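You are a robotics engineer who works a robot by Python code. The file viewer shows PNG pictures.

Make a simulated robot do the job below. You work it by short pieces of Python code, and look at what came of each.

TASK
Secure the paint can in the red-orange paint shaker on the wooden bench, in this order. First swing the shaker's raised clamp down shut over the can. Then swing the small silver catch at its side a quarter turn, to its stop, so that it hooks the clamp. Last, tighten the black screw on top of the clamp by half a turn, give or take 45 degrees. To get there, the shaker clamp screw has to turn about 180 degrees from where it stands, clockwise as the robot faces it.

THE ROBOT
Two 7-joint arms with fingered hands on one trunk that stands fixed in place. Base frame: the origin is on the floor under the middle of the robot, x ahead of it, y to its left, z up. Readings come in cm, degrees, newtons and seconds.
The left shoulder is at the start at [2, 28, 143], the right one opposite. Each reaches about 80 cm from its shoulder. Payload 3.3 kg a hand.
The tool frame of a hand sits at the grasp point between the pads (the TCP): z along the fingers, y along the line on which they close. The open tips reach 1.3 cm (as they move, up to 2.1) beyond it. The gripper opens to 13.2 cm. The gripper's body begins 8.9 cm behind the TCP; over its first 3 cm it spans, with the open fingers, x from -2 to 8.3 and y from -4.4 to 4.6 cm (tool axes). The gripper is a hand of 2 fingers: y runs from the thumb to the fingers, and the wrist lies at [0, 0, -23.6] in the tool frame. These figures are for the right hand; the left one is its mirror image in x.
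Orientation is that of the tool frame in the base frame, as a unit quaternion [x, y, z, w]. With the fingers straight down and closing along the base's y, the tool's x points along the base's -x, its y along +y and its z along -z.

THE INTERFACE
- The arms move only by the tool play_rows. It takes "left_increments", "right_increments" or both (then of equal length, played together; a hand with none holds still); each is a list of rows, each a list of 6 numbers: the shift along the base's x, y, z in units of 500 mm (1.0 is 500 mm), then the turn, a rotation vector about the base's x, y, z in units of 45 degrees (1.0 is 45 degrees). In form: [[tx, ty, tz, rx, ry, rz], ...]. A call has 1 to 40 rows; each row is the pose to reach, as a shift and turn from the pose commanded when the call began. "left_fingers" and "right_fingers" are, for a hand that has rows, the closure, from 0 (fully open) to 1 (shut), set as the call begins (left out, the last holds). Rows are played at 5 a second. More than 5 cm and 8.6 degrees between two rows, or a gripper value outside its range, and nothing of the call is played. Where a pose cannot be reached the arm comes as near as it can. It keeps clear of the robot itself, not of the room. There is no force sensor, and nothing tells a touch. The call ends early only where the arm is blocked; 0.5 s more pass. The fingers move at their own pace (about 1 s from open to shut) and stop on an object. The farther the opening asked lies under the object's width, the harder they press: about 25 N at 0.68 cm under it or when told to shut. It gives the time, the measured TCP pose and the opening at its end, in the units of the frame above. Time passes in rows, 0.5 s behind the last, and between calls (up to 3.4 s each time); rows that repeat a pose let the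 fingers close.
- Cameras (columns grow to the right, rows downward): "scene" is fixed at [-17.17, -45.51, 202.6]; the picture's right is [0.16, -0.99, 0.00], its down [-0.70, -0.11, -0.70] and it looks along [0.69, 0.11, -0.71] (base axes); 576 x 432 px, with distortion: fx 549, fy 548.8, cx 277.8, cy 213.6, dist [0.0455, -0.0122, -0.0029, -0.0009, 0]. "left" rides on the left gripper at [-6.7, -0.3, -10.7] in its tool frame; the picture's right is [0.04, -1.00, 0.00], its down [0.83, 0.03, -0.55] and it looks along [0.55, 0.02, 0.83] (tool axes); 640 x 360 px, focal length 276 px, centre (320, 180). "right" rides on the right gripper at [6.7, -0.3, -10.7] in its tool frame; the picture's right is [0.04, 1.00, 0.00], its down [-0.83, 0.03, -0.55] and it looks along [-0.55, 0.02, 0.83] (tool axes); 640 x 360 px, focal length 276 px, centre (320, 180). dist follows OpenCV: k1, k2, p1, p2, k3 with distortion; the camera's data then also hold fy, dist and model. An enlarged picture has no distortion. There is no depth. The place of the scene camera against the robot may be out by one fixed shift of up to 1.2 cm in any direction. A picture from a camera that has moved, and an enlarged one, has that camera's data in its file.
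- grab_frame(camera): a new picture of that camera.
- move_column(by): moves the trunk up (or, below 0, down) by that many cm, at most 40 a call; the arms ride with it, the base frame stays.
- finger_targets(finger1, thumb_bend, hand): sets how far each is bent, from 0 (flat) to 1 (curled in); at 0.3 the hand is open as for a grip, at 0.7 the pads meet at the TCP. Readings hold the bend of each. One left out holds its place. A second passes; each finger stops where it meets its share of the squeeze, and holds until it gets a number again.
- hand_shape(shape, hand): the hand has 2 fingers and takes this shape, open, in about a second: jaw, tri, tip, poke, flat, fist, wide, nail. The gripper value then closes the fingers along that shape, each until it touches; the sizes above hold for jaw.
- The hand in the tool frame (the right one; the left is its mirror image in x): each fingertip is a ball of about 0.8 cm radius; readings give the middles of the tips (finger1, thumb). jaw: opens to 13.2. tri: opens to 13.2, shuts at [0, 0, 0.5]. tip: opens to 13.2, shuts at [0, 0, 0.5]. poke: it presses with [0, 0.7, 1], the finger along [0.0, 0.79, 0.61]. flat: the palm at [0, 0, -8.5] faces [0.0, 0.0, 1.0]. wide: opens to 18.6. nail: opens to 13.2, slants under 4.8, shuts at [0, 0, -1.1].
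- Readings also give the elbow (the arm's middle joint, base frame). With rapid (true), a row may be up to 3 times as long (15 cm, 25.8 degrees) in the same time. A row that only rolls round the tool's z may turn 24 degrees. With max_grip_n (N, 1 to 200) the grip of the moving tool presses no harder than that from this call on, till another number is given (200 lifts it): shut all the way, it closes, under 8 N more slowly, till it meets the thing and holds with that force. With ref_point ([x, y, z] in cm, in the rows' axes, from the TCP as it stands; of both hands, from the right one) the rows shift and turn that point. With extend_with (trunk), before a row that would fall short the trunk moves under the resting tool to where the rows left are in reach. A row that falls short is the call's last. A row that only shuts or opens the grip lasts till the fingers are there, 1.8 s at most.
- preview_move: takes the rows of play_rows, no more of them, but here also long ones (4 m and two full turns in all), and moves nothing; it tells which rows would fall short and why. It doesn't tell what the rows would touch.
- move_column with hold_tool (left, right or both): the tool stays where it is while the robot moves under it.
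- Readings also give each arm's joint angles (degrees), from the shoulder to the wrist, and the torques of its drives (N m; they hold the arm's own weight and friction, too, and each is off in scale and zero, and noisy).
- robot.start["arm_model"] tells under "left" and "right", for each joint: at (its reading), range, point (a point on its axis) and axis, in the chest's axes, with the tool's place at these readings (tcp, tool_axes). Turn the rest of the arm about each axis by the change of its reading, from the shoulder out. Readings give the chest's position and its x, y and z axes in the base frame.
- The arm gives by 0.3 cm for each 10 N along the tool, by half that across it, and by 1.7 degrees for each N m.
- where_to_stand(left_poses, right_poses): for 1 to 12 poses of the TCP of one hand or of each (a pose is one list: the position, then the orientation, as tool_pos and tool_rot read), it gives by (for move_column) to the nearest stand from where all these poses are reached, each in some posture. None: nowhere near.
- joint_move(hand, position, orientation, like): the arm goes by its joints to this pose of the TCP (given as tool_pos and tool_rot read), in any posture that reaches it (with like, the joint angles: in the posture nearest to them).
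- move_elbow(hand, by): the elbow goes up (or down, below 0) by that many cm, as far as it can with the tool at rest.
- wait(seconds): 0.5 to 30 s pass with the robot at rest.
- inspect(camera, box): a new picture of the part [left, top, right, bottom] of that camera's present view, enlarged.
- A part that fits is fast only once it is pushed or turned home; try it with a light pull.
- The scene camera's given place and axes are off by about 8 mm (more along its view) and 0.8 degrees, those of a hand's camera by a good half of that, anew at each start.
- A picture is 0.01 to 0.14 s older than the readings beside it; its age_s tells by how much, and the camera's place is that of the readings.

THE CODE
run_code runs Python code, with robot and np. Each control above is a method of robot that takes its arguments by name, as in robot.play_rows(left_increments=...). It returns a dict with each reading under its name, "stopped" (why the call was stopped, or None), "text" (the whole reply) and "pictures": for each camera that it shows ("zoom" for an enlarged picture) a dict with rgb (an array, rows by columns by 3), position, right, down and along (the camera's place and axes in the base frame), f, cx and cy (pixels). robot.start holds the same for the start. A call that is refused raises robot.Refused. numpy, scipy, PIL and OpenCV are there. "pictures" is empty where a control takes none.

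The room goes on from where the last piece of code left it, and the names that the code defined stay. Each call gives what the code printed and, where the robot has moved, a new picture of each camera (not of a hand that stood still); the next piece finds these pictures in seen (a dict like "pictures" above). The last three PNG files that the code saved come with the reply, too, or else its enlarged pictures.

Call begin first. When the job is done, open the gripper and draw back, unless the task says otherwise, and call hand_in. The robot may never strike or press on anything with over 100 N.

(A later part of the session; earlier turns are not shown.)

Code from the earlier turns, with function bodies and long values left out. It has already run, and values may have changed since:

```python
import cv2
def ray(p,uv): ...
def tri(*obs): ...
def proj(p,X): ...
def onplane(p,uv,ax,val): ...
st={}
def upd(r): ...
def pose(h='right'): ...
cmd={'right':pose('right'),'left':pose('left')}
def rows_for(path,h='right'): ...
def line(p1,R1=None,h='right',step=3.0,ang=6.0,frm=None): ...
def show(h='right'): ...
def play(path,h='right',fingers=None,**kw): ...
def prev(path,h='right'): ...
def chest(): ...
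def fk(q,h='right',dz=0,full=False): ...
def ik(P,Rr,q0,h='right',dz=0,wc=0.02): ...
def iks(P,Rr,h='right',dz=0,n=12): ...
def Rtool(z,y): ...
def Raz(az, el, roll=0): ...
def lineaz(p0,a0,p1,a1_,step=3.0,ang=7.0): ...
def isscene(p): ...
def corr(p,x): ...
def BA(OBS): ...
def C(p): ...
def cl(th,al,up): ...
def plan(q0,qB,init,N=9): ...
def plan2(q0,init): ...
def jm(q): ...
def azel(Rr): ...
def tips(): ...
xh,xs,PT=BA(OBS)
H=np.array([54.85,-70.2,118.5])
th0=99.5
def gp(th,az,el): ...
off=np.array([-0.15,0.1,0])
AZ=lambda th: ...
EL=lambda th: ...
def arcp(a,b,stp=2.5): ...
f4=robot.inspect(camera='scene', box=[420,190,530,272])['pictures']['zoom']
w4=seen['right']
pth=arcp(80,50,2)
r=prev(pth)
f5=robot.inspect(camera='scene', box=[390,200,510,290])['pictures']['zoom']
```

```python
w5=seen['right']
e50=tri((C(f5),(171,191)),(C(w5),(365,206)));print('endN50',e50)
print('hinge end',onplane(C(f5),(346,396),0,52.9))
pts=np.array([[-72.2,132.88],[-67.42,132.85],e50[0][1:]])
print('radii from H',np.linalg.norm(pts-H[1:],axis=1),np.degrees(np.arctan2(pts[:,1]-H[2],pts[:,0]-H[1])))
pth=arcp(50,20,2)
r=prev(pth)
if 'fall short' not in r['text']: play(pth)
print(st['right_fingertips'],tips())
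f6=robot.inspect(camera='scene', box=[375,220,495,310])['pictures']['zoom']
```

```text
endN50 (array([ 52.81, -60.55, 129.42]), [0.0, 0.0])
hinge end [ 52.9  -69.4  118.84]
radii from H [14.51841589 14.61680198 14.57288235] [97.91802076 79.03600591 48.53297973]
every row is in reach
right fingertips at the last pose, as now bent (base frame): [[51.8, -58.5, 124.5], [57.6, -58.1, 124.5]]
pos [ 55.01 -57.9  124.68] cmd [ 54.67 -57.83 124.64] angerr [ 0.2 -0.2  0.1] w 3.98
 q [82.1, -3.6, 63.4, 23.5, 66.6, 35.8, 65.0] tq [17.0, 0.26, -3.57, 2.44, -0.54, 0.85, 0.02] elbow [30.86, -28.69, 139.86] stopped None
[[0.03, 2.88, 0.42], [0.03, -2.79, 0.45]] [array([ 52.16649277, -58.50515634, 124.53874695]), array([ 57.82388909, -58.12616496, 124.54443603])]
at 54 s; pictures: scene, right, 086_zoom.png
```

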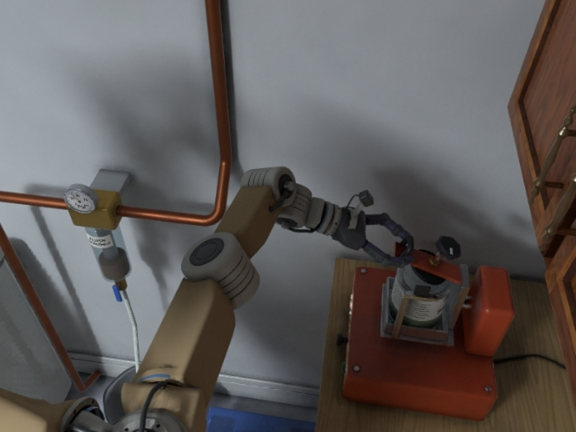

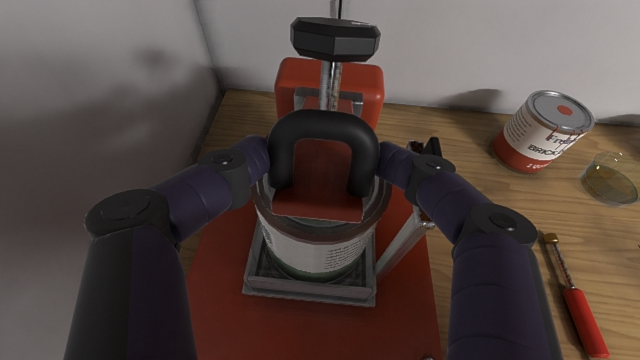

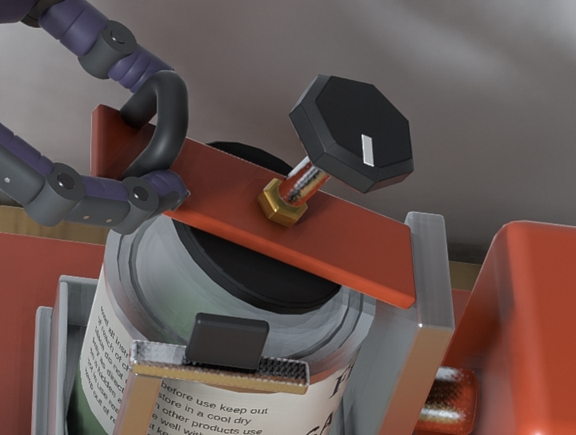

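```python
off=np.array([-0.25,0.1,0])
pth=arcp(20,2,1.5)
r=prev(pth)
if 'fall short' not in r['text']: play(pth)
print(st['right_fingertips'],tips())
w7=seen['right']
f7=robot.inspect(camera='scene', box=[370,235,480,318])['pictures']['zoom']
g7=robot.inspect(camera='right', box=[200,90,460,240])['pictures']['zoom']
```

```text
every row is in reach
right fingertips at the last pose, as now bent (base frame): [[51.7, -57.3, 120.6], [57.4, -56.9, 120.6]]
pos [ 54.92 -56.89 120.71] cmd [ 54.57 -56.58 120.74] angerr [-0.2  0.   0.1] w 3.57
 q [81.3, -3.3, 71.3, 22.9, 63.6, 38.2, 63.5] tq [17.21, -2.54, -2.9, 0.75, -0.41, 0.58, 0.03] elbow [31.22, -29.37, 138.88] stopped None
[[0.01, 2.62, 0.47], [0.01, -2.58, 0.41]] [array([ 52.3365477 , -57.49736188, 120.50436502]), array([ 57.51964494, -57.07496143, 120.53045765])]
at 57 s; pictures: scene, right, 090_zoom.png, 091_zoom.png
```

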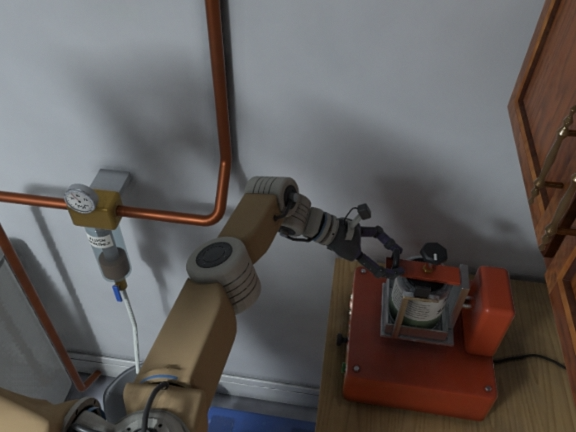

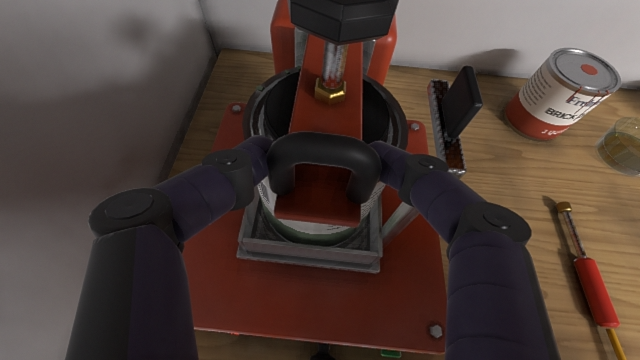

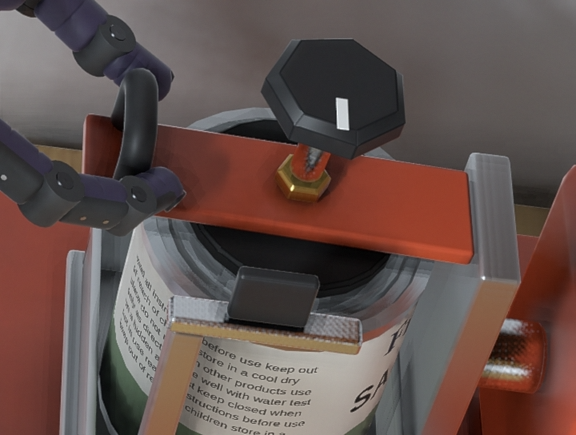

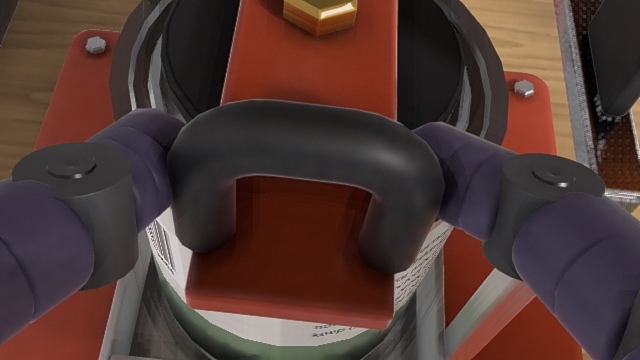

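```python
print('end far top',tri((C(f7),(87,116)),(C(g7),(188,290))))
print('hinge near top',onplane(C(f7),(470,256),0,52.9),'far top',onplane(C(f7),(467,170),0,56.7))
p,Rr=cmd['right']
pth=[(p+[0,0.2*i/4,-0.2*i],Rr) for i in range(1,5)]
play(pth)
f8=robot.inspect(camera='scene', box=[370,235,480,318])['pictures']['zoom']
g8=robot.inspect(camera='right', box=[200,90,460,240])['pictures']['zoom']
```

```text
end far top (array([ 56.55, -55.04, 119.07]), [0.05, 0.05])
hinge near top [ 52.9  -69.18 118.19] far top [ 56.7  -69.21 118.58]
pos [ 54.83 -56.86 120.09] cmd [ 54.57 -56.38 119.94] angerr [ 0. -0.  0.] w 3.56
 q [81.1, -3.3, 73.2, 22.8, 62.3, 39.6, 62.9] tq [15.39, -3.36, -1.37, -0.53, 0.23, -0.26, 0.01] elbow [31.22, -29.02, 138.73] stopped None
at 58 s; pictures: scene, right, 094_zoom.png, 095_zoom.png
```

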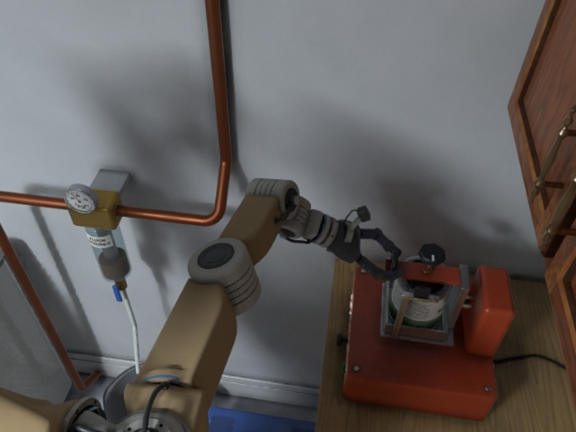

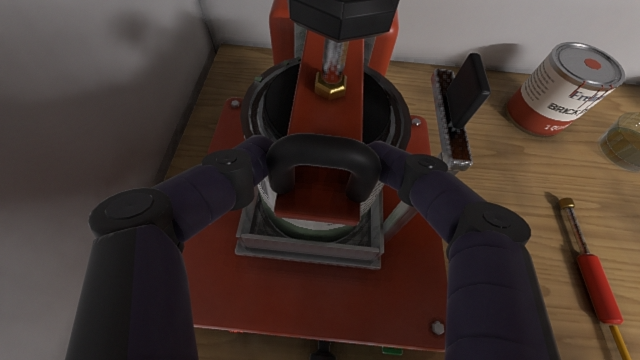

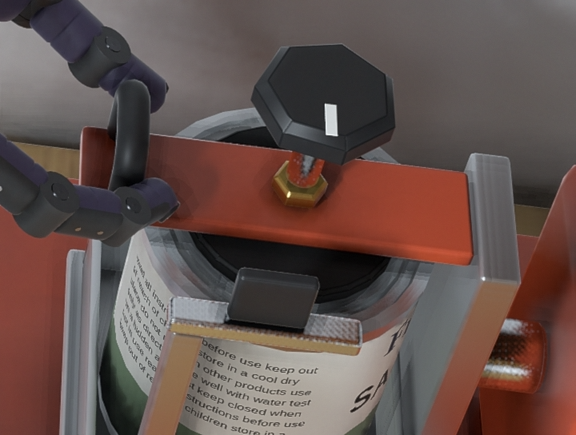

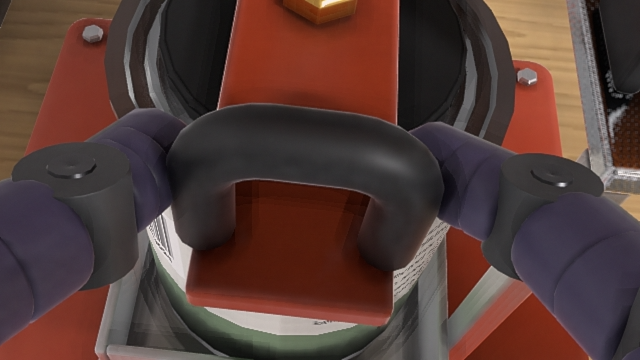

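```python
print('end far top',tri((C(f8),(82,128)),(C(g8),(189,288))))
p,Rr=cmd['right']
pth=[(p+[0,-0.05*i,-0.1*i],Rr) for i in range(1,4)]
play(pth)
f9=robot.inspect(camera='scene', box=[370,235,480,318])['pictures']['zoom']
```

```text
end far top (array([ 56.62, -55.04, 118.35]), [0.15, 0.15])
pos [ 54.76 -57.04 119.97] cmd [ 54.57 -56.53 119.64] angerr [-0.1 -0.1  0. ] w 3.56
 q [80.9, -3.0, 73.3, 22.7, 61.8, 39.5, 62.7] tq [13.1, -2.44, -0.48, -0.08, 0.69, -0.98, 0.03] elbow [30.79, -29.59, 139.08] stopped None
at 58 s; pictures: scene, 098_zoom.png
```

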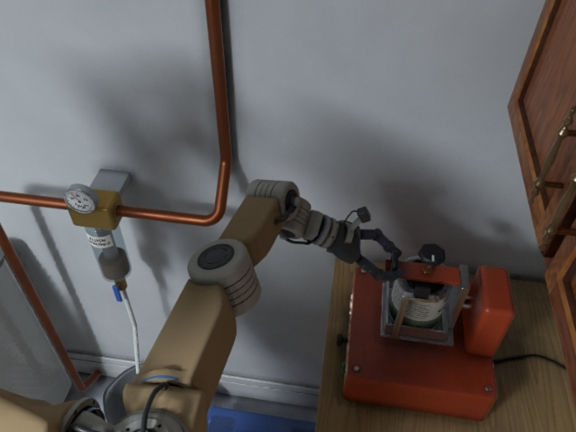

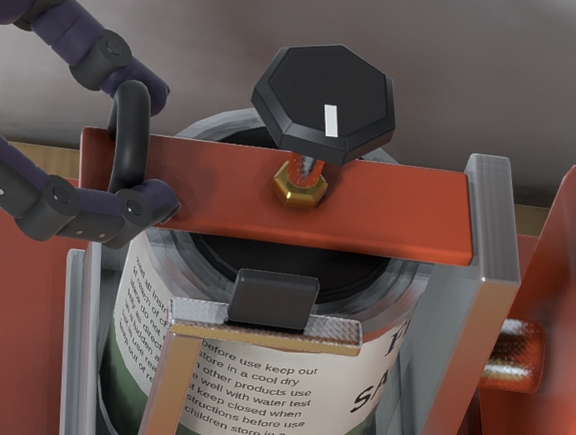

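```python
p,Rr=cmd['right']
play([(p+[0,0,0.2],Rr)]*5,fingers=0.54)
pth=line(p+[0,4,4.5],Rr,step=1.0)
r=prev(pth)
if 'fall short' not in r['text']: play(pth)
f10=robot.inspect(camera='scene', box=[370,235,480,318])['pictures']['zoom']
```

```text
pos [ 54.85 -56.54 119.84] cmd [ 54.57 -56.53 119.84] angerr [ 0.1  0.  -0. ] w 6.17
 q [80.9, -3.3, 73.8, 22.7, 61.9, 39.9, 62.7] tq [16.73, 0.56, -3.15, 1.61, -0.64, 0.61, 0.04] elbow [31.2, -29.24, 139.07] stopped None
every row is in reach
right fingertips at the last pose, as now bent (base frame): [[50.7, -53.3, 124.0], [58.5, -52.7, 124.0]]
pos [ 54.72 -52.53 124.28] cmd [ 54.57 -52.53 124.14] angerr [ 0.1 -0.   0. ] w 6.16
 q [84.2, -8.9, 65.3, 25.1, 73.1, 35.1, 67.7] tq [16.86, 0.15, -3.0, 1.96, -0.59, 0.77, 0.01] elbow [31.39, -26.04, 141.0] stopped None
at 62 s; pictures: scene, right, 103_zoom.png
```

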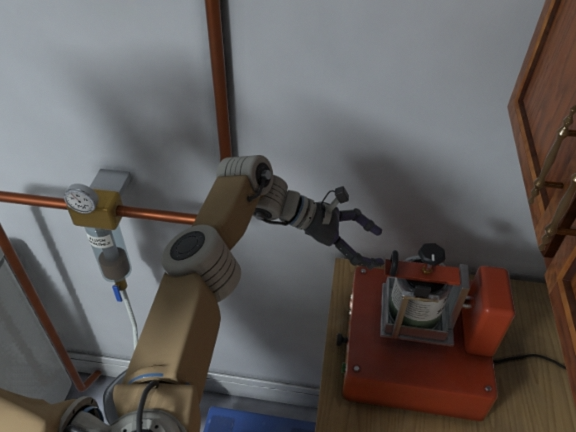

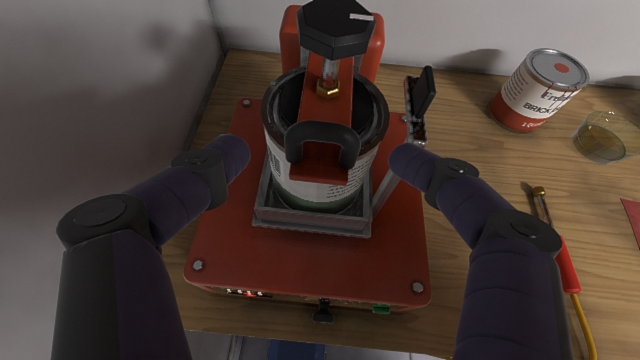

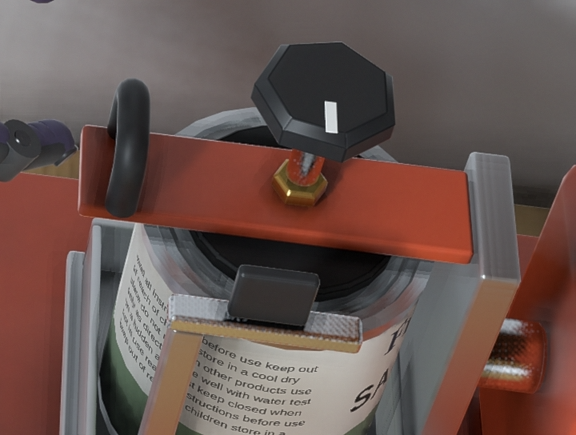

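```python
w10=seen['right']
print('marker',tri((C(f10),(331,117)),(C(w10),(361,17))))
print('nut',tri((C(f10),(300,182)),(C(w10),(328,87))))
a0=azel(cmd['right'][1]);print(a0,cmd['right'][0])
pth=lineaz(cmd['right'][0],a0,[51,-54,129],(-65,35,0),ang=4,step=1.5)+lineaz([51,-54,129],(-65,35,0),[45.5,-58.5,127],(-22,48,0),ang=4,step=1.5)
r=prev(pth+[(np.array([45.5,-58.5,121]),Raz(-22,48)),(np.array([53,-56,121]),Raz(-22,48))])
if 'fall short' not in r['text']: play(pth,fingers=0.44)
print(st['right_fingertips'],tips())
```

```text
marker (array([ 53.17, -62.92, 124.61]), [0.07, 0.07])
nut (array([ 54.77, -62.96, 118.95]), [0.04, 0.04])
[-8.60000000e+01  2.74285714e+01  6.36110936e-15] [ 54.56904257 -52.53299151 124.14098457]
every row is in reach
right fingertips at the last pose, as now bent (base frame): [[51.9, -59.8, 120.7], [54.8, -52.5, 120.7]]
pos [ 45.59 -58.72 127.11] cmd [ 45.5 -58.5 127. ] angerr [ 0.2 -0.1 -0. ] w 7.23
 q [103.8, 1.0, 85.1, 99.6, 84.1, -27.0, -77.8] tq [12.31, -1.7, -5.6, -0.88, -0.13, -0.47, 0.07] elbow [30.01, -31.37, 149.77] stopped None
[[-0.01, 4.37, 0.48], [0.01, -4.48, 0.5]] [array([ 44.24128808, -62.88722158, 126.73232232]), array([ 47.58876445, -54.69472831, 126.75981647])]
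at 66 s; pictures: scene, right
```

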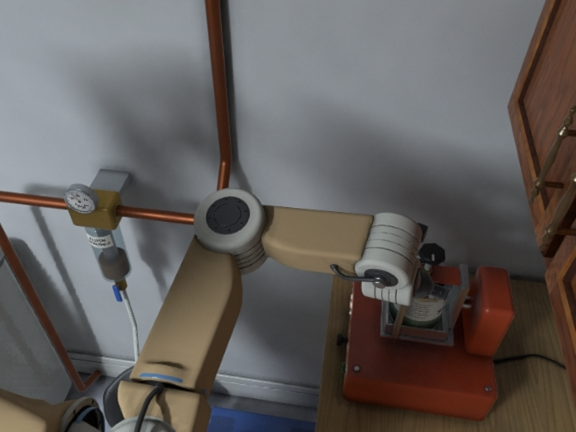

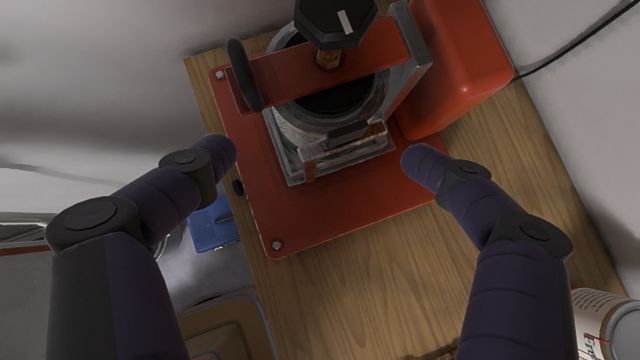

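```python
r=upd(robot.move_elbow(hand='right',by=7));show()
h1=robot.inspect(camera='right', box=[270,95,420,180])['pictures']['zoom']
h2=robot.inspect(camera='right', box=[215,0,425,120])['pictures']['zoom']
for n in ('tabF','tabB','barFreeN','barPivN'):print(n,proj(C(h1),PT[n]).round(0))
```

```text
pos [ 45.52 -58.71 126.95] cmd [ 45.5 -58.5 127. ] angerr [ 0.5 -0.1 -0. ] w 7.23
 q [120.6, 2.9, 105.2, 103.4, 63.5, -16.3, -85.6] tq [11.61, -3.36, -4.69, -2.45, -0.13, -0.49, 0.04] elbow [27.39, -32.11, 157.22] stopped None
tabF [244. 155.]
tabB [402.  98.]
barFreeN [495. 146.]
barPivN [131. 264.]
at 67 s; pictures: scene, 109_zoom.png, 110_zoom.png
```

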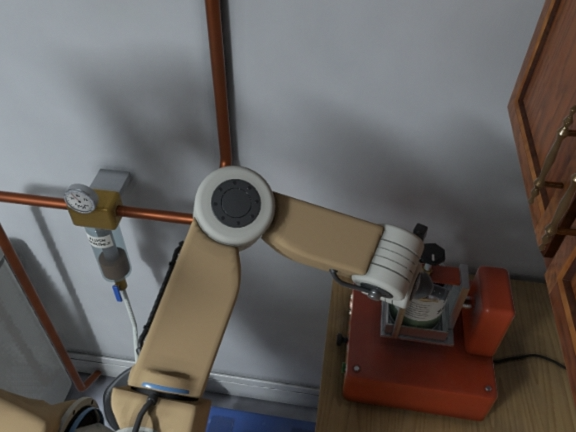

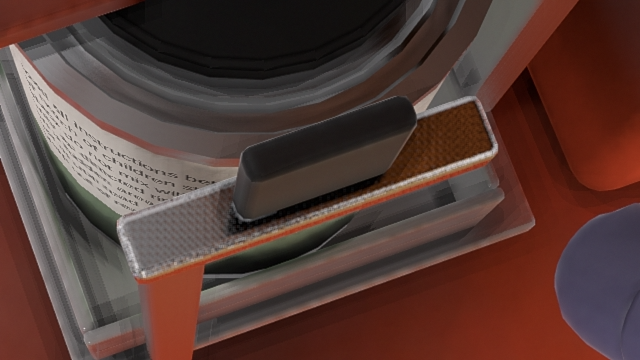

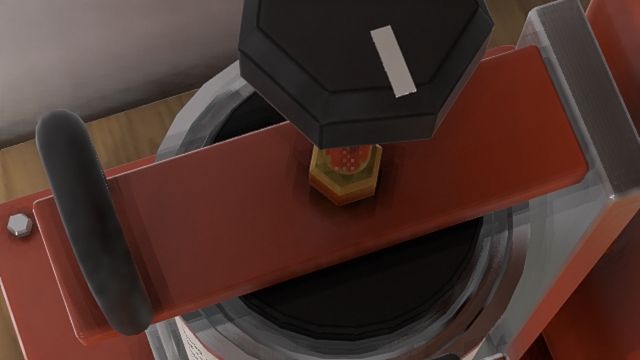

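```python
for uv in [(117,221),(137,280),(498,153),(477,96)]:print('bar',onplane(C(h1),uv,2,119.12))
for uv in [(243,150),(252,182),(417,122),(403,96)]:print('tab',onplane(C(h1),uv,2,121.95))
print('handle top',onplane(C(h2),(62,130),2,121.3),onplane(C(h2),(128,315),2,121.3))
print('arm',[onplane(C(h2),uv,2,118.45) for uv in [(33,202),(80,340),(585,172),(535,47)]])
print('knob',[onplane(C(h2),uv,2,124.2) for uv in [(240,52),(318,125),(433,113),(492,20)]])
Rc=Raz(-22,48);tip1=np.array(st['right_fingertips'][0])
def tp(T):return (np.array(T,float)-Rc.apply(tip1),Rc)
pth=line(*tp([46.0,-62.1,123.5]),step=1.0);pth+=line(*tp([46.2,-62.1,120.9]),step=0.7,frm=pth[-1])
r=prev(pth)
if 'fall short' not in r['text']: play(pth)
print(tips())
```

```text
bar [ 48.62 -58.26 119.12]
bar [ 47.52 -58.24 119.12]
bar [ 47.55 -64.96 119.12]
bar [ 48.64 -65.   119.12]
tab [ 48.24 -60.28 121.95]
tab [ 47.74 -60.24 121.95]
tab [ 47.78 -62.91 121.95]
tab [ 48.23 -62.86 121.95]
handle top [ 56.36 -56.53 121.3 ] [ 51.64 -56.57 121.3 ]
arm [array([ 56.79, -55.05, 118.45]), array([ 52.78, -55.06, 118.45]), array([ 52.83, -69.15, 118.45]), array([ 56.71, -69.27, 118.45])]
knob [array([ 54.64, -60.43, 124.2 ]), array([ 52.7 , -61.34, 124.2 ]), array([ 52.22, -63.52, 124.2 ]), array([ 53.71, -65.35, 124.2 ])]
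every row is in reach
right fingertips at the last pose, as now bent (base frame): [[46.2, -62.2, 121.0], [49.6, -53.9, 121.0]]
pos [ 47.54 -58.08 121.39] cmd [ 47.55 -57.93 121.26] angerr [ 0.4 -0.1 -0.1] w 7.23
 q [112.1, 2.7, 110.8, 99.8, 58.1, -23.5, -79.9] tq [12.51, -2.49, -4.63, -1.43, -0.26, -0.55, 0.05] elbow [28.85, -31.76, 153.13] stopped None
[array([ 46.18985024, -62.24495641, 120.99296883]), array([ 49.54076169, -54.05408845, 121.05910902])]
at 69 s; pictures: scene, right
```

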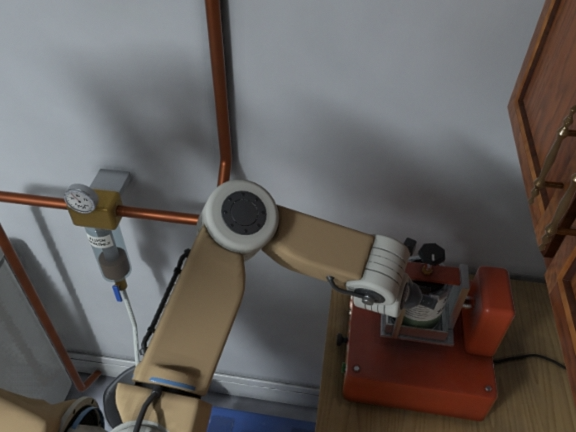

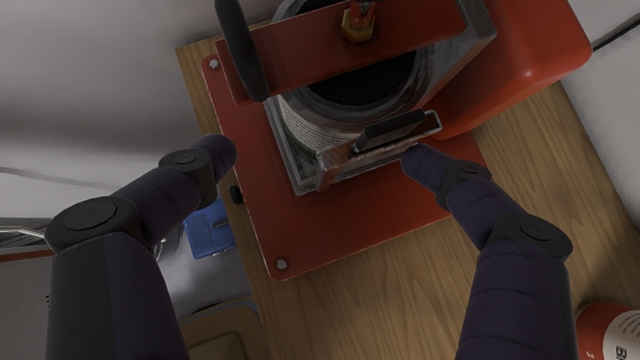

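```python
piv=np.array([48.08,-58.8]);offc=np.array([0,0.14,-0.08])
def cp(phi,rad=3.1,z=120.9):
    f=np.radians(phi);u=np.array([np.sin(f),-np.cos(f)]);n=np.array([np.cos(f),np.sin(f)])
    T=piv+rad*u-1.1*n;return tp(np.r_[T,z]+offc)
pth=[cp(f) for f in np.arange(-10,41,4.)]
r=prev(pth)
if 'fall short' not in r['text']: play(pth)
print(tips(),st['right_fingertips'])
```

```text
every row is in reach
right fingertips at the last pose, as now bent (base frame): [[49.1, -61.8, 120.9], [52.5, -53.6, 120.9]]
pos [ 50.41 -57.56 121.23] cmd [ 50.47 -57.61 121.18] angerr [ 0.4 -0.1 -0.2] w 7.37
 q [111.2, 1.8, 113.1, 93.5, 53.3, -20.8, -72.9] tq [13.42, -2.46, -4.35, -2.86, -0.09, -0.93, -0.01] elbow [29.54, -31.65, 152.48] stopped None
[array([ 48.9888971 , -61.93446222, 120.76443918]), array([ 52.42088951, -53.53955221, 120.89410868])] [[-0.04, 4.59, 0.55], [0.01, -4.48, 0.5]]
at 72 s; pictures: scene, right
```

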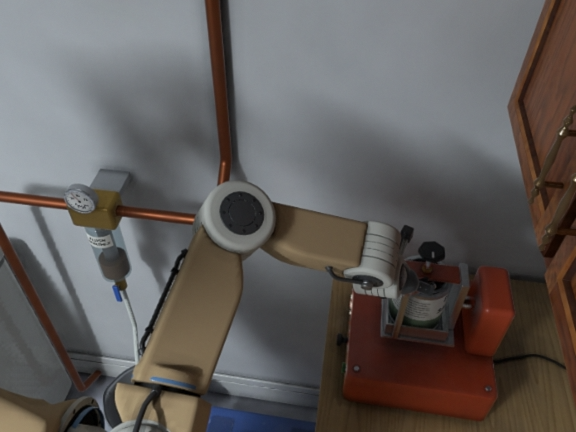

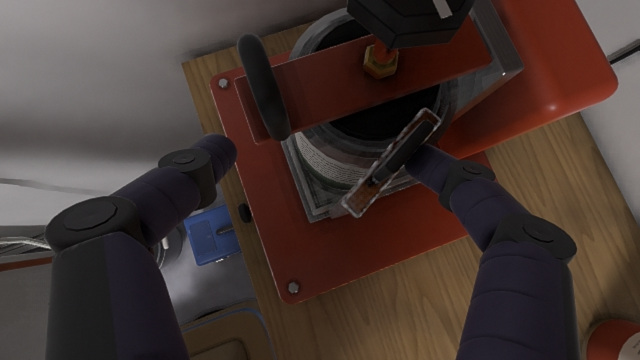

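```python
def cang(p,uvp,uvf):
    a=onplane(C(p),uvp,2,119.12);b=onplane(C(p),uvf,2,119.12);d=b-a
    print('pivot end',a,'free end',b,'angle',np.degrees(np.arctan2(d[0],-d[1])).round(1))
cang(seen['right'],(350,209),(432,116))
pth=[cp(f) for f in np.arange(41,72,3.)]
r=prev(pth)
if 'fall short' not in r['text']: play(pth)
print(tips(),st['right_fingertips'])
h3=robot.inspect(camera='right', box=[250,70,480,230])['pictures']['zoom']
```

```text
pivot end [ 48.04 -58.53 119.12] free end [ 51.12 -64.38 119.12] angle 27.8
every row is in reach
right fingertips at the last pose, as now bent (base frame): [[50.6, -61.0, 120.9], [54.0, -52.5, 120.9]]
pos [ 51.96 -56.54 121.24] cmd [ 52.   -56.54 121.18] angerr [ 0.4 -0.1 -0.2] w 7.37
 q [110.6, -0.3, 113.8, 91.8, 51.3, -19.9, -69.1] tq [13.95, -3.15, -4.02, -2.33, 0.2, -0.86, -0.02] elbow [29.79, -30.7, 152.2] stopped None
[array([ 50.5388971 , -60.91446222, 120.77443918]), array([ 53.97088951, -52.51955221, 120.90410868])] [[-0.04, 4.59, 0.55], [0.01, -4.48, 0.5]]
at 75 s; pictures: scene, right, 120_zoom.png
```

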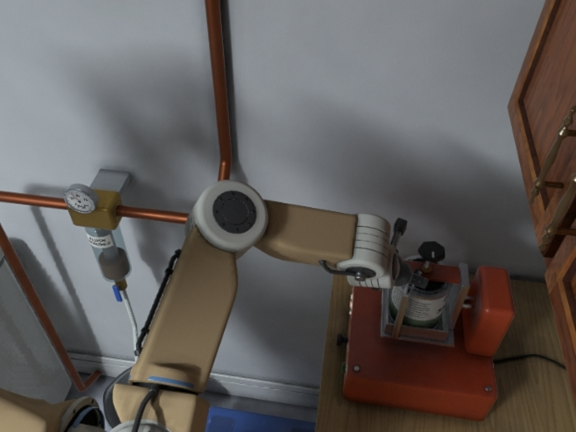

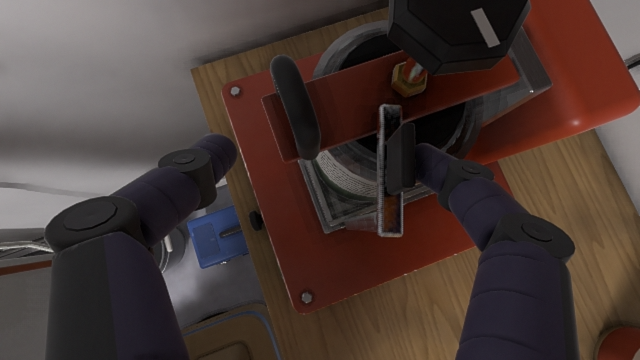

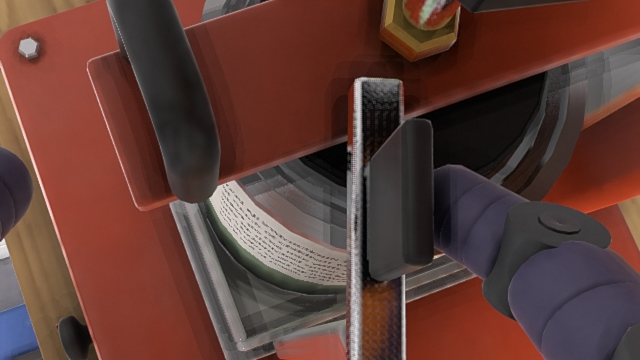

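```python
cang(seen['right'],(389.5,236),(390,105))
pth=[cp(f) for f in np.arange(74,93,2.)]
r=prev(pth)
if 'fall short' not in r['text']: play(pth)
print(tips(),st['right_fingertips'])
h4=robot.inspect(camera='right', box=[270,90,500,260])['pictures']['zoom']
```

```text
pivot end [ 47.87 -58.66 119.12] free end [ 54.21 -61.27 119.12] angle 67.6
every row is in reach
right fingertips at the last pose, as now bent (base frame): [[51.1, -59.9, 120.9], [54.6, -51.5, 120.9]]
pos [ 52.47 -55.62 121.2 ] cmd [ 52.56 -55.48 121.18] angerr [ 0.3 -0.1 -0.1] w 7.41
 q [110.5, -2.0, 114.2, 92.3, 50.5, -19.8, -67.8] tq [13.83, -3.12, -3.78, -2.17, 0.32, -0.74, 0.07] elbow [29.81, -29.69, 152.21] stopped None
[array([ 51.06456478, -59.94682138, 120.78111028]), array([ 54.47347559, -51.59611226, 120.86101181])] [[-0.02, 4.54, 0.51], [0.01, -4.48, 0.5]]
at 77 s; pictures: scene, right, 124_zoom.png
```

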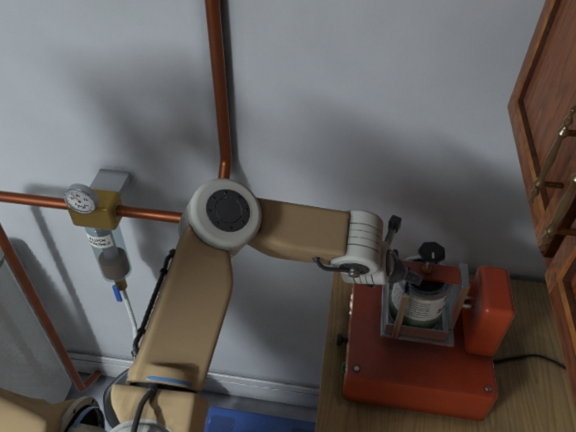

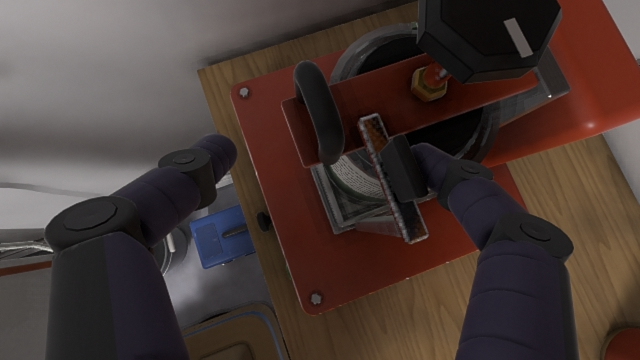

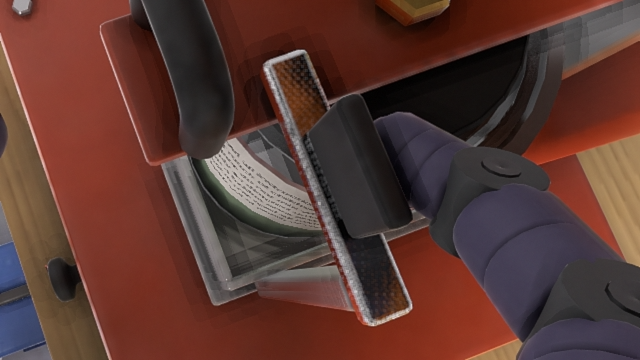

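```python
cang(h4,(388,319),(284,56))
p,Rr=cmd['right']
play([(p+[0,0.1*i,0],Rr) for i in range(1,4)])
print(tips(),st['right_fingertips'])
h5=robot.inspect(camera='right', box=[270,90,500,260])['pictures']['zoom']
```

```text
pivot end [ 47.5  -59.08 119.12] free end [ 54.32 -59.13 119.12] angle 89.6
pos [ 52.53 -55.39 121.26] cmd [ 52.56 -55.18 121.18] angerr [ 0.2 -0.1 -0. ] w 7.62
 q [110.6, -2.6, 114.2, 92.8, 50.3, -19.9, -67.6] tq [13.82, -3.54, -3.14, -2.39, 0.97, -0.73, 0.04] elbow [29.86, -29.31, 152.4] stopped None
[array([ 51.07954541, -59.81835516, 120.95201941]), array([ 54.52876445, -51.36472831, 120.90981647])] [[0.04, 4.65, 0.43], [0.01, -4.48, 0.5]]
at 78 s; pictures: scene, 127_zoom.png
```

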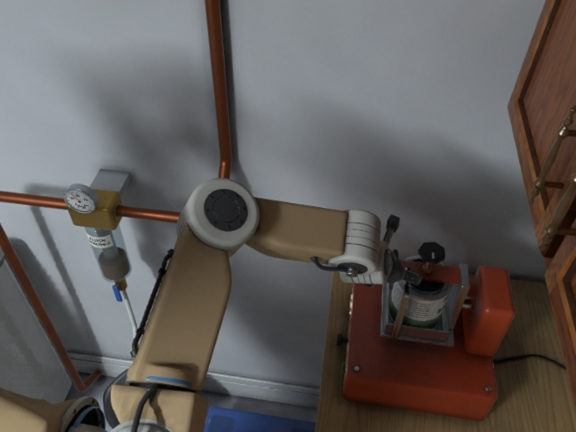

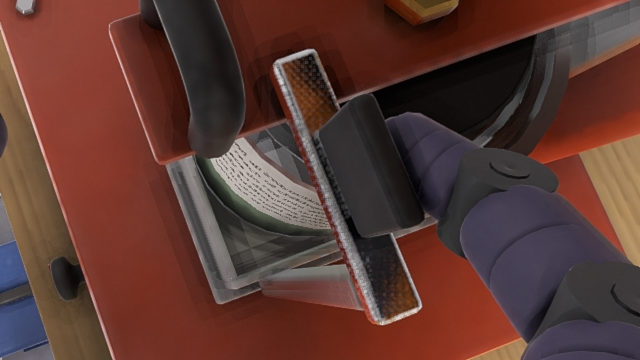

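```python
cang(h5,(398,317),(295,54))
p,Rr=cmd['right']
pth=line(p+[-0.6,-1.0,0.1],Rr,step=0.4);pth+=line(p+[-3.5,-1.2,3.5],Rr,step=1.0,frm=pth[-1]);pth+=line([50.5,-60,130],Raz(-30,50),step=1.2,ang=3,frm=pth[-1])
r=prev(pth)
if 'fall short' not in r['text']: play(pth)
k0=seen['right']
k1=robot.inspect(camera='right', box=[220,20,440,160])['pictures']['zoom']
k2=robot.inspect(camera='scene', box=[370,235,480,318])['pictures']['zoom']
```

```text
pivot end [ 47.57 -59.23 119.12] free end [ 54.42 -59.29 119.12] angle 89.5
every row is in reach
right fingertips at the last pose, as now bent (base frame): [[48.4, -64.3, 129.7], [53.0, -56.3, 129.7]]
pos [ 50.39 -59.99 130.24] cmd [ 50.5 -60.  130. ] angerr [ 0.3 -0.1 -0.3] w 7.36
 q [120.7, 0.8, 106.2, 87.0, 55.0, -3.8, -62.5] tq [13.13, -3.15, -4.8, -2.45, -0.57, -0.46, 0.05] elbow [27.48, -31.06, 157.03] stopped None
at 82 s; pictures: scene, right, 131_zoom.png, 132_zoom.png
```

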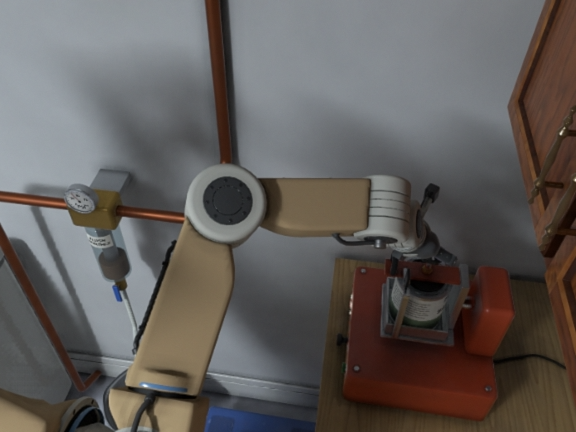

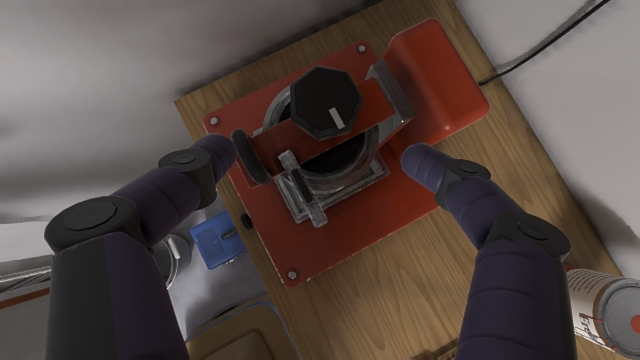

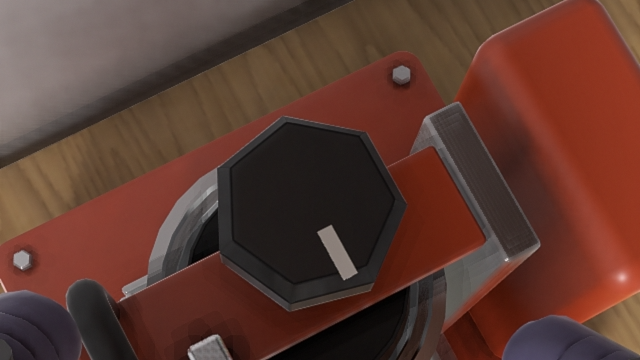

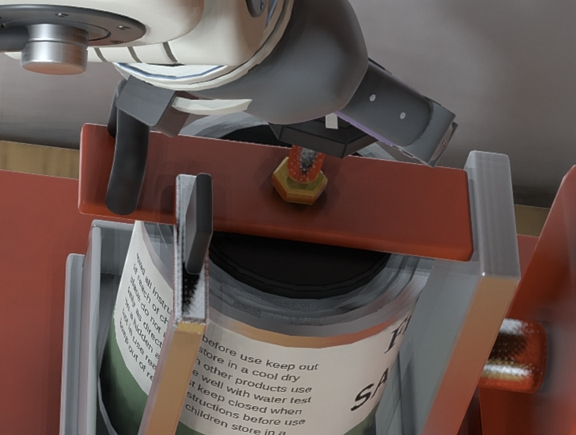

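```python
print('marker',tri((C(f10),(331,117)),(C(k1),(337,252)),(C(h2),(393,62))))
top=[(286,123),(361,136),(394,204),(362,274),(294,283),(233,241),(230,168)]
out=[(284,116),(367,131),(406,207),(370,292),(290,304),(219,250),(218,166)]
print('v top',tri((C(f10),(342,134)),(C(k1),(362,274))),tri((C(f10),(290,119)),(C(k1),(294,283))))
print('v out',tri((C(f10),(343,148)),(C(k1),(370,292))),tri((C(f10),(280,135)),(C(k1),(290,304))))
print('v bot',tri((C(f10),(342,161)),(C(k1),(366,297))),tri((C(f10),(283,148)),(C(k1),(290,312))))
for nm,L,z in (('top',top,124.55),('out',out,124.15)):
    V=np.array([onplane(C(k1),uv,2,z) for uv in L]);c=V.mean(0);print(nm,c,np.linalg.norm(V-c,axis=1).round(2),np.degrees(np.arctan2(*(V-c)[:,1::-1].T)).round(0))
a=onplane(C(k1),(324,229),2,124.6);b=onplane(C(k1),(350,276),2,124.6);print(a,b,np.degrees(np.arctan2(*(b-a)[1::-1])))
```

```text
marker (array([ 53.41, -63.11, 124.3 ]), [0.15, 0.13, 0.02])
v top (array([ 52.59, -63.41, 124.38]), [0.11, 0.11]) (array([ 53.29, -61.75, 124.01]), [0.17, 0.17])
v out (array([ 52.12, -63.45, 124.16]), [0.08, 0.08]) (array([ 52.98, -61.49, 123.43]), [0.16, 0.16])
v bot (array([ 52.2 , -63.53, 123.35]), [0.04, 0.04]) (array([ 52.9 , -61.59, 122.83]), [0.04, 0.04])
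top [ 54.82285714 -63.14428571 124.55      ] [2.24 2.29 2.19 2.29 2.13 2.17 2.23] [ -13.  -64. -117. -172.  142.   90.   37.]
out [ 54.85       -63.15428571 124.15      ] [2.63 2.68 2.59 2.75 2.61 2.58 2.62] [ -14.  -64. -116. -172.  142.   88.   36.]
[ 54.03 -63.16 124.6 ] [ 52.64 -63.17 124.6 ] -179.58780725859748
at 82 s; pictures: none, as the robot has not moved
```

```python
K=np.array([54.8,-63.1,123.55])
def kp(az,el=50,dz=0,back=0):
    Rr=Raz(az,el);return (K+[0,0,dz]+offk-(0.48+back)*Rr.as_matrix()[:,2],Rr)
offk=np.array([0,0.1,-0.08])
for el in (45,52,58):
    pth=line(*kp(-14.3,el,dz=3))+[kp(-14.3,el)]+[kp(a,el) for a in np.arange(-20,-81,-6.)]
    print(el,len(pth));prev(pth)
```

```text
45 15
every row is in reach
right fingertips at the last pose, as now bent (base frame): [[50.4, -63.8, 123.5], [59.2, -62.3, 123.6]]
52 15
every row is in reach
right fingertips at the last pose, as now bent (base frame): [[50.4, -63.8, 123.5], [59.2, -62.3, 123.6]]
58 15
every row is in reach
right fingertips at the last pose, as now bent (base frame): [[50.4, -63.8, 123.5], [59.2, -62.3, 123.6]]
at 82 s; pictures: scene
```

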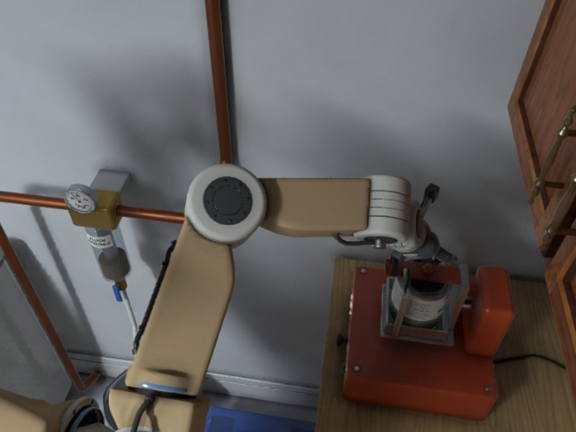

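```python
EK=52
pth=line(*kp(-14.3,EK,dz=3),step=1.2,ang=3);pth+=line(*kp(-14.3,EK),step=0.6,frm=pth[-1])
r=prev(pth)
if 'fall short' not in r['text']: play(pth,fingers=0.46)
print(tips(),st['right_fingertips'])
m1=robot.inspect(camera='right', box=[190,80,450,230])['pictures']['zoom']
m2=robot.inspect(camera='scene', box=[380,215,490,298])['pictures']['zoom']
```

```text
every row is in reach
right fingertips at the last pose, as now bent (base frame): [[53.7, -67.4, 123.5], [55.9, -58.7, 123.6]]
pos [ 54.62 -62.96 123.86] cmd [ 54.51 -62.93 123.85] angerr [ 0.1  0.2 -0.1] w 7.11
 q [111.0, 19.9, 112.6, 57.6, 59.1, -2.3, -67.8] tq [13.52, -3.36, -3.28, -2.38, -0.41, -0.53, 0.0] elbow [26.99, -40.32, 151.29] stopped None
[array([ 53.80202452, -67.27166766, 123.49062468]), array([ 56.00782555, -58.76280836, 123.41410472])] [[0.0, 4.38, 0.46], [-0.04, -4.41, 0.54]]
at 84 s; pictures: scene, right, 140_zoom.png, 141_zoom.png
```

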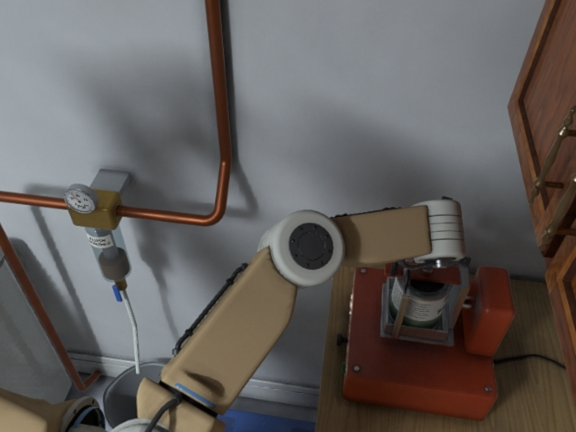

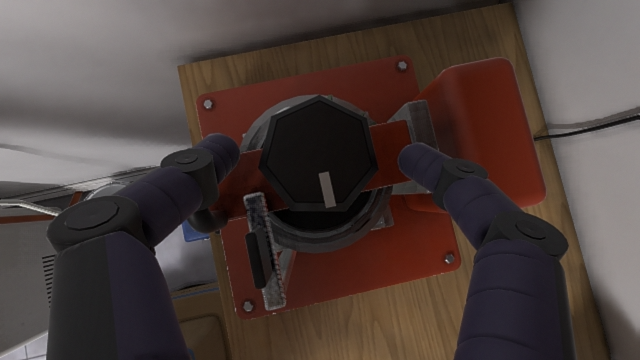

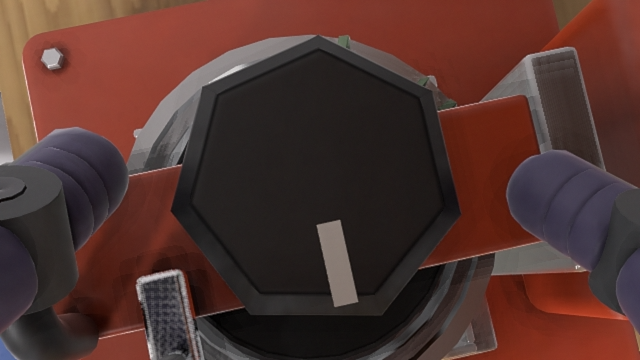

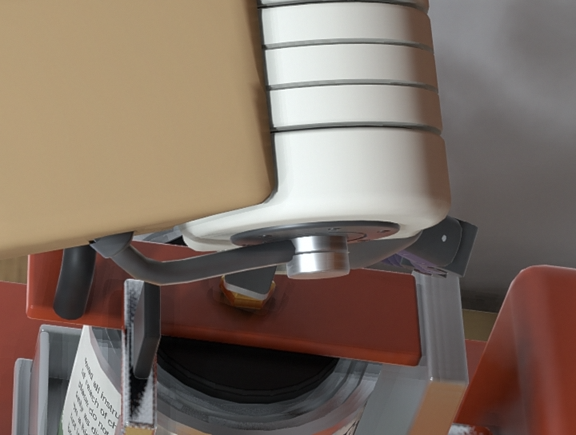

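```python
def kp(az,el=EK,dz=0,fw=0.15):
    Rr=Raz(az,el);f=np.array([np.cos(np.radians(az)),np.sin(np.radians(az)),0])
    return (K+[0,0,dz]+offk+fw*f-0.48*Rr.as_matrix()[:,2],Rr)
offk=np.array([-0.05,0.08,-0.02])
play([kp(-14.3)]*2)
play([kp(-14.3)]*7,fingers=0.85,max_grip_n=22)
print(tips(),st['right_fingertips'])
m3=robot.inspect(camera='right', box=[190,80,450,230])['pictures']['zoom']
play([kp(a) for a in np.linspace(-14.3,-34.3,9)[1:]])
print(tips(),st['right_fingertips'])
m4=robot.inspect(camera='right', box=[190,80,450,230])['pictures']['zoom']
```

```text
pos [ 54.62 -63.08 124.02] cmd [ 54.61 -62.98 123.91] angerr [ 0.   0.3 -0.2] w 7.11
 q [111.0, 20.2, 112.7, 57.1, 59.1, -2.0, -67.6] tq [13.71, -2.71, -3.3, -2.91, -0.33, -0.44, 0.04] elbow [26.94, -40.58, 151.38] stopped None
pos [ 54.71 -63.11 123.96] cmd [ 54.61 -62.98 123.91] angerr [ 0.2  0.3 -0.2] w 4.17
 q [111.0, 20.1, 112.7, 57.2, 58.9, -2.0, -67.4] tq [14.37, -1.97, -4.26, -2.77, -1.17, -0.57, -0.09] elbow [26.94, -40.58, 151.38] stopped None
[array([ 54.39687715, -65.79674238, 123.57235398]), array([ 55.83962336, -60.24096249, 123.54602553])] [[0.06, 2.68, 0.53], [0.04, -3.06, 0.56]]
pos [ 54.72 -63.12 123.99] cmd [ 54.63 -62.94 123.91] angerr [ 0.2 -0.   0.3] w 4.1
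 q [112.3, 9.2, 115.4, 68.5, 44.4, 1.9, -51.7] tq [15.42, -3.66, -4.12, -3.04, -0.55, -0.51, 0.09] elbow [28.51, -35.06, 152.62] stopped None
[array([ 53.40874299, -65.57550566, 123.48473076]), array([ 56.56468701, -60.80520331, 123.69717563])] [[-0.08, 2.77, 0.57], [0.0, -2.95, 0.38]]
at 89 s; pictures: scene, right, 145_zoom.png, 147_zoom.png
```

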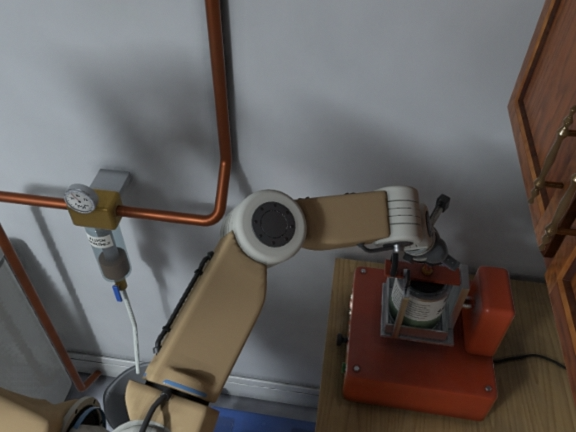

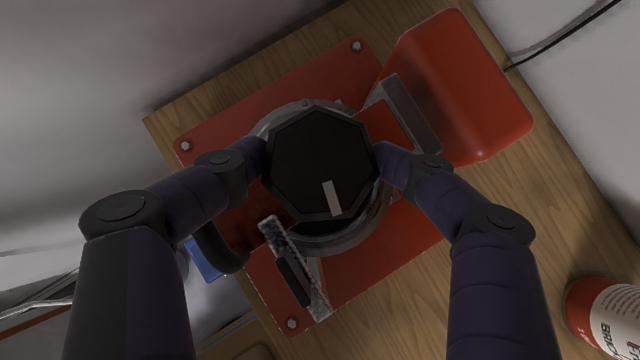

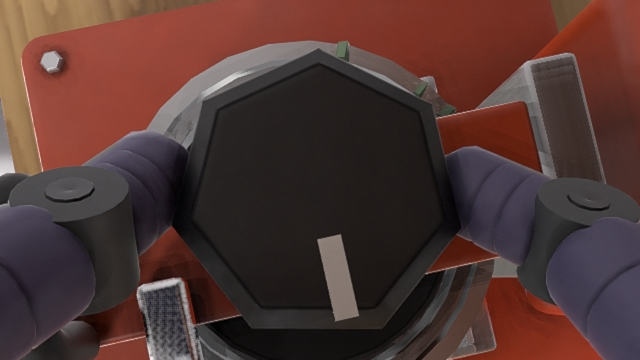

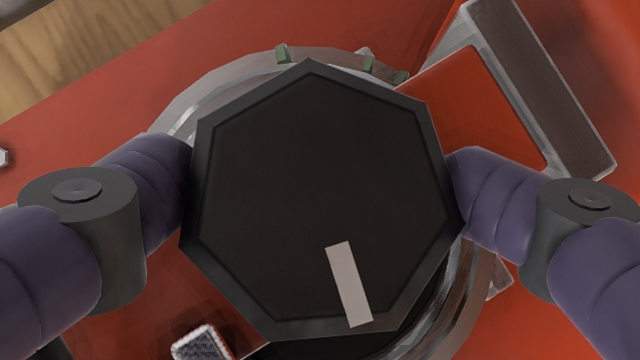

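```python
def mark(p,z=124.45):
    q=C(p);img=p['rgb'].astype(float);g=img.mean(2)
    c=proj(q,np.r_[K[:2],z]);rad=np.linalg.norm(proj(q,np.r_[K[0]+2.3,K[1],z])-c)
    yy,xx=np.mgrid[:g.shape[0],:g.shape[1]];disc=(xx-c[0])**2+(yy-c[1])**2<(rad*1.15)**2
    inner=(xx-c[0])**2+(yy-c[1])**2<(rad*0.8)**2
    thr=(np.median(g[inner])+np.percentile(g[inner],99))/2
    n,lab,stt,cen=cv2.connectedComponentsWithStats(((g>thr)&disc).astype(np.uint8))
    best=max(range(1,n),key=lambda i:((lab==i)&inner).sum())
    ys,xs_=np.nonzero(lab==best);P=np.array([onplane(q,(x,y),2,z)[:2] for x,y in zip(xs_[::3],ys[::3])])
    m=P.mean(0);u=np.linalg.svd(P-m,full_matrices=False)[2][0]
    if u@(m-K[:2])<0:u=-u
    ang=np.degrees(np.arctan2(u[1],u[0]));a2_=np.degrees(np.arctan2(*(m-K[:2])[::-1]))
    turned=(180-ang+30)%360-30
    print('mark dir',round(ang,1),'by centre',round(a2_,1),'turned cw',round(turned,1));return turned
for m in (k1,m1,m3,m4):mark(m)
play([kp(a) for a in np.linspace(-34.3,-78,16)[1:]])
print(tips(),st['right_fingertips'])
m5=robot.inspect(camera='right', box=[190,80,450,230])['pictures']['zoom'];mark(m5)
m6=robot.inspect(camera='scene', box=[380,215,490,298])['pictures']['zoom']
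```

```text
mark dir 179.9 by centre -175.7 turned cw 0.1
mark dir -179.9 by centre -179.8 turned cw -0.1
mark dir -179.7 by centre 178.6 turned cw -0.3
mark dir 166.1 by centre 167.5 turned cw 13.9
pos [ 54.76 -63.08 123.96] cmd [ 54.72 -62.88 123.91] angerr [ 0.1 -0.1  0. ] w 4.06
 q [106.4, 7.0, 125.1, 46.4, 23.8, 42.2, -8.8] tq [16.08, -3.73, -2.52, -3.3, -0.31, 0.13, 0.14] elbow [29.69, -33.83, 149.29] stopped None
[array([ 52.11146889, -63.93873737, 123.45795109]), array([ 57.69417207, -62.69296327, 123.66379597])] [[-0.08, 2.77, 0.57], [0.0, -2.95, 0.38]]
mark dir 123.8 by centre 130.4 turned cw 56.2
at 93 s; pictures: scene, right, 150_zoom.png, 151_zoom.png
```

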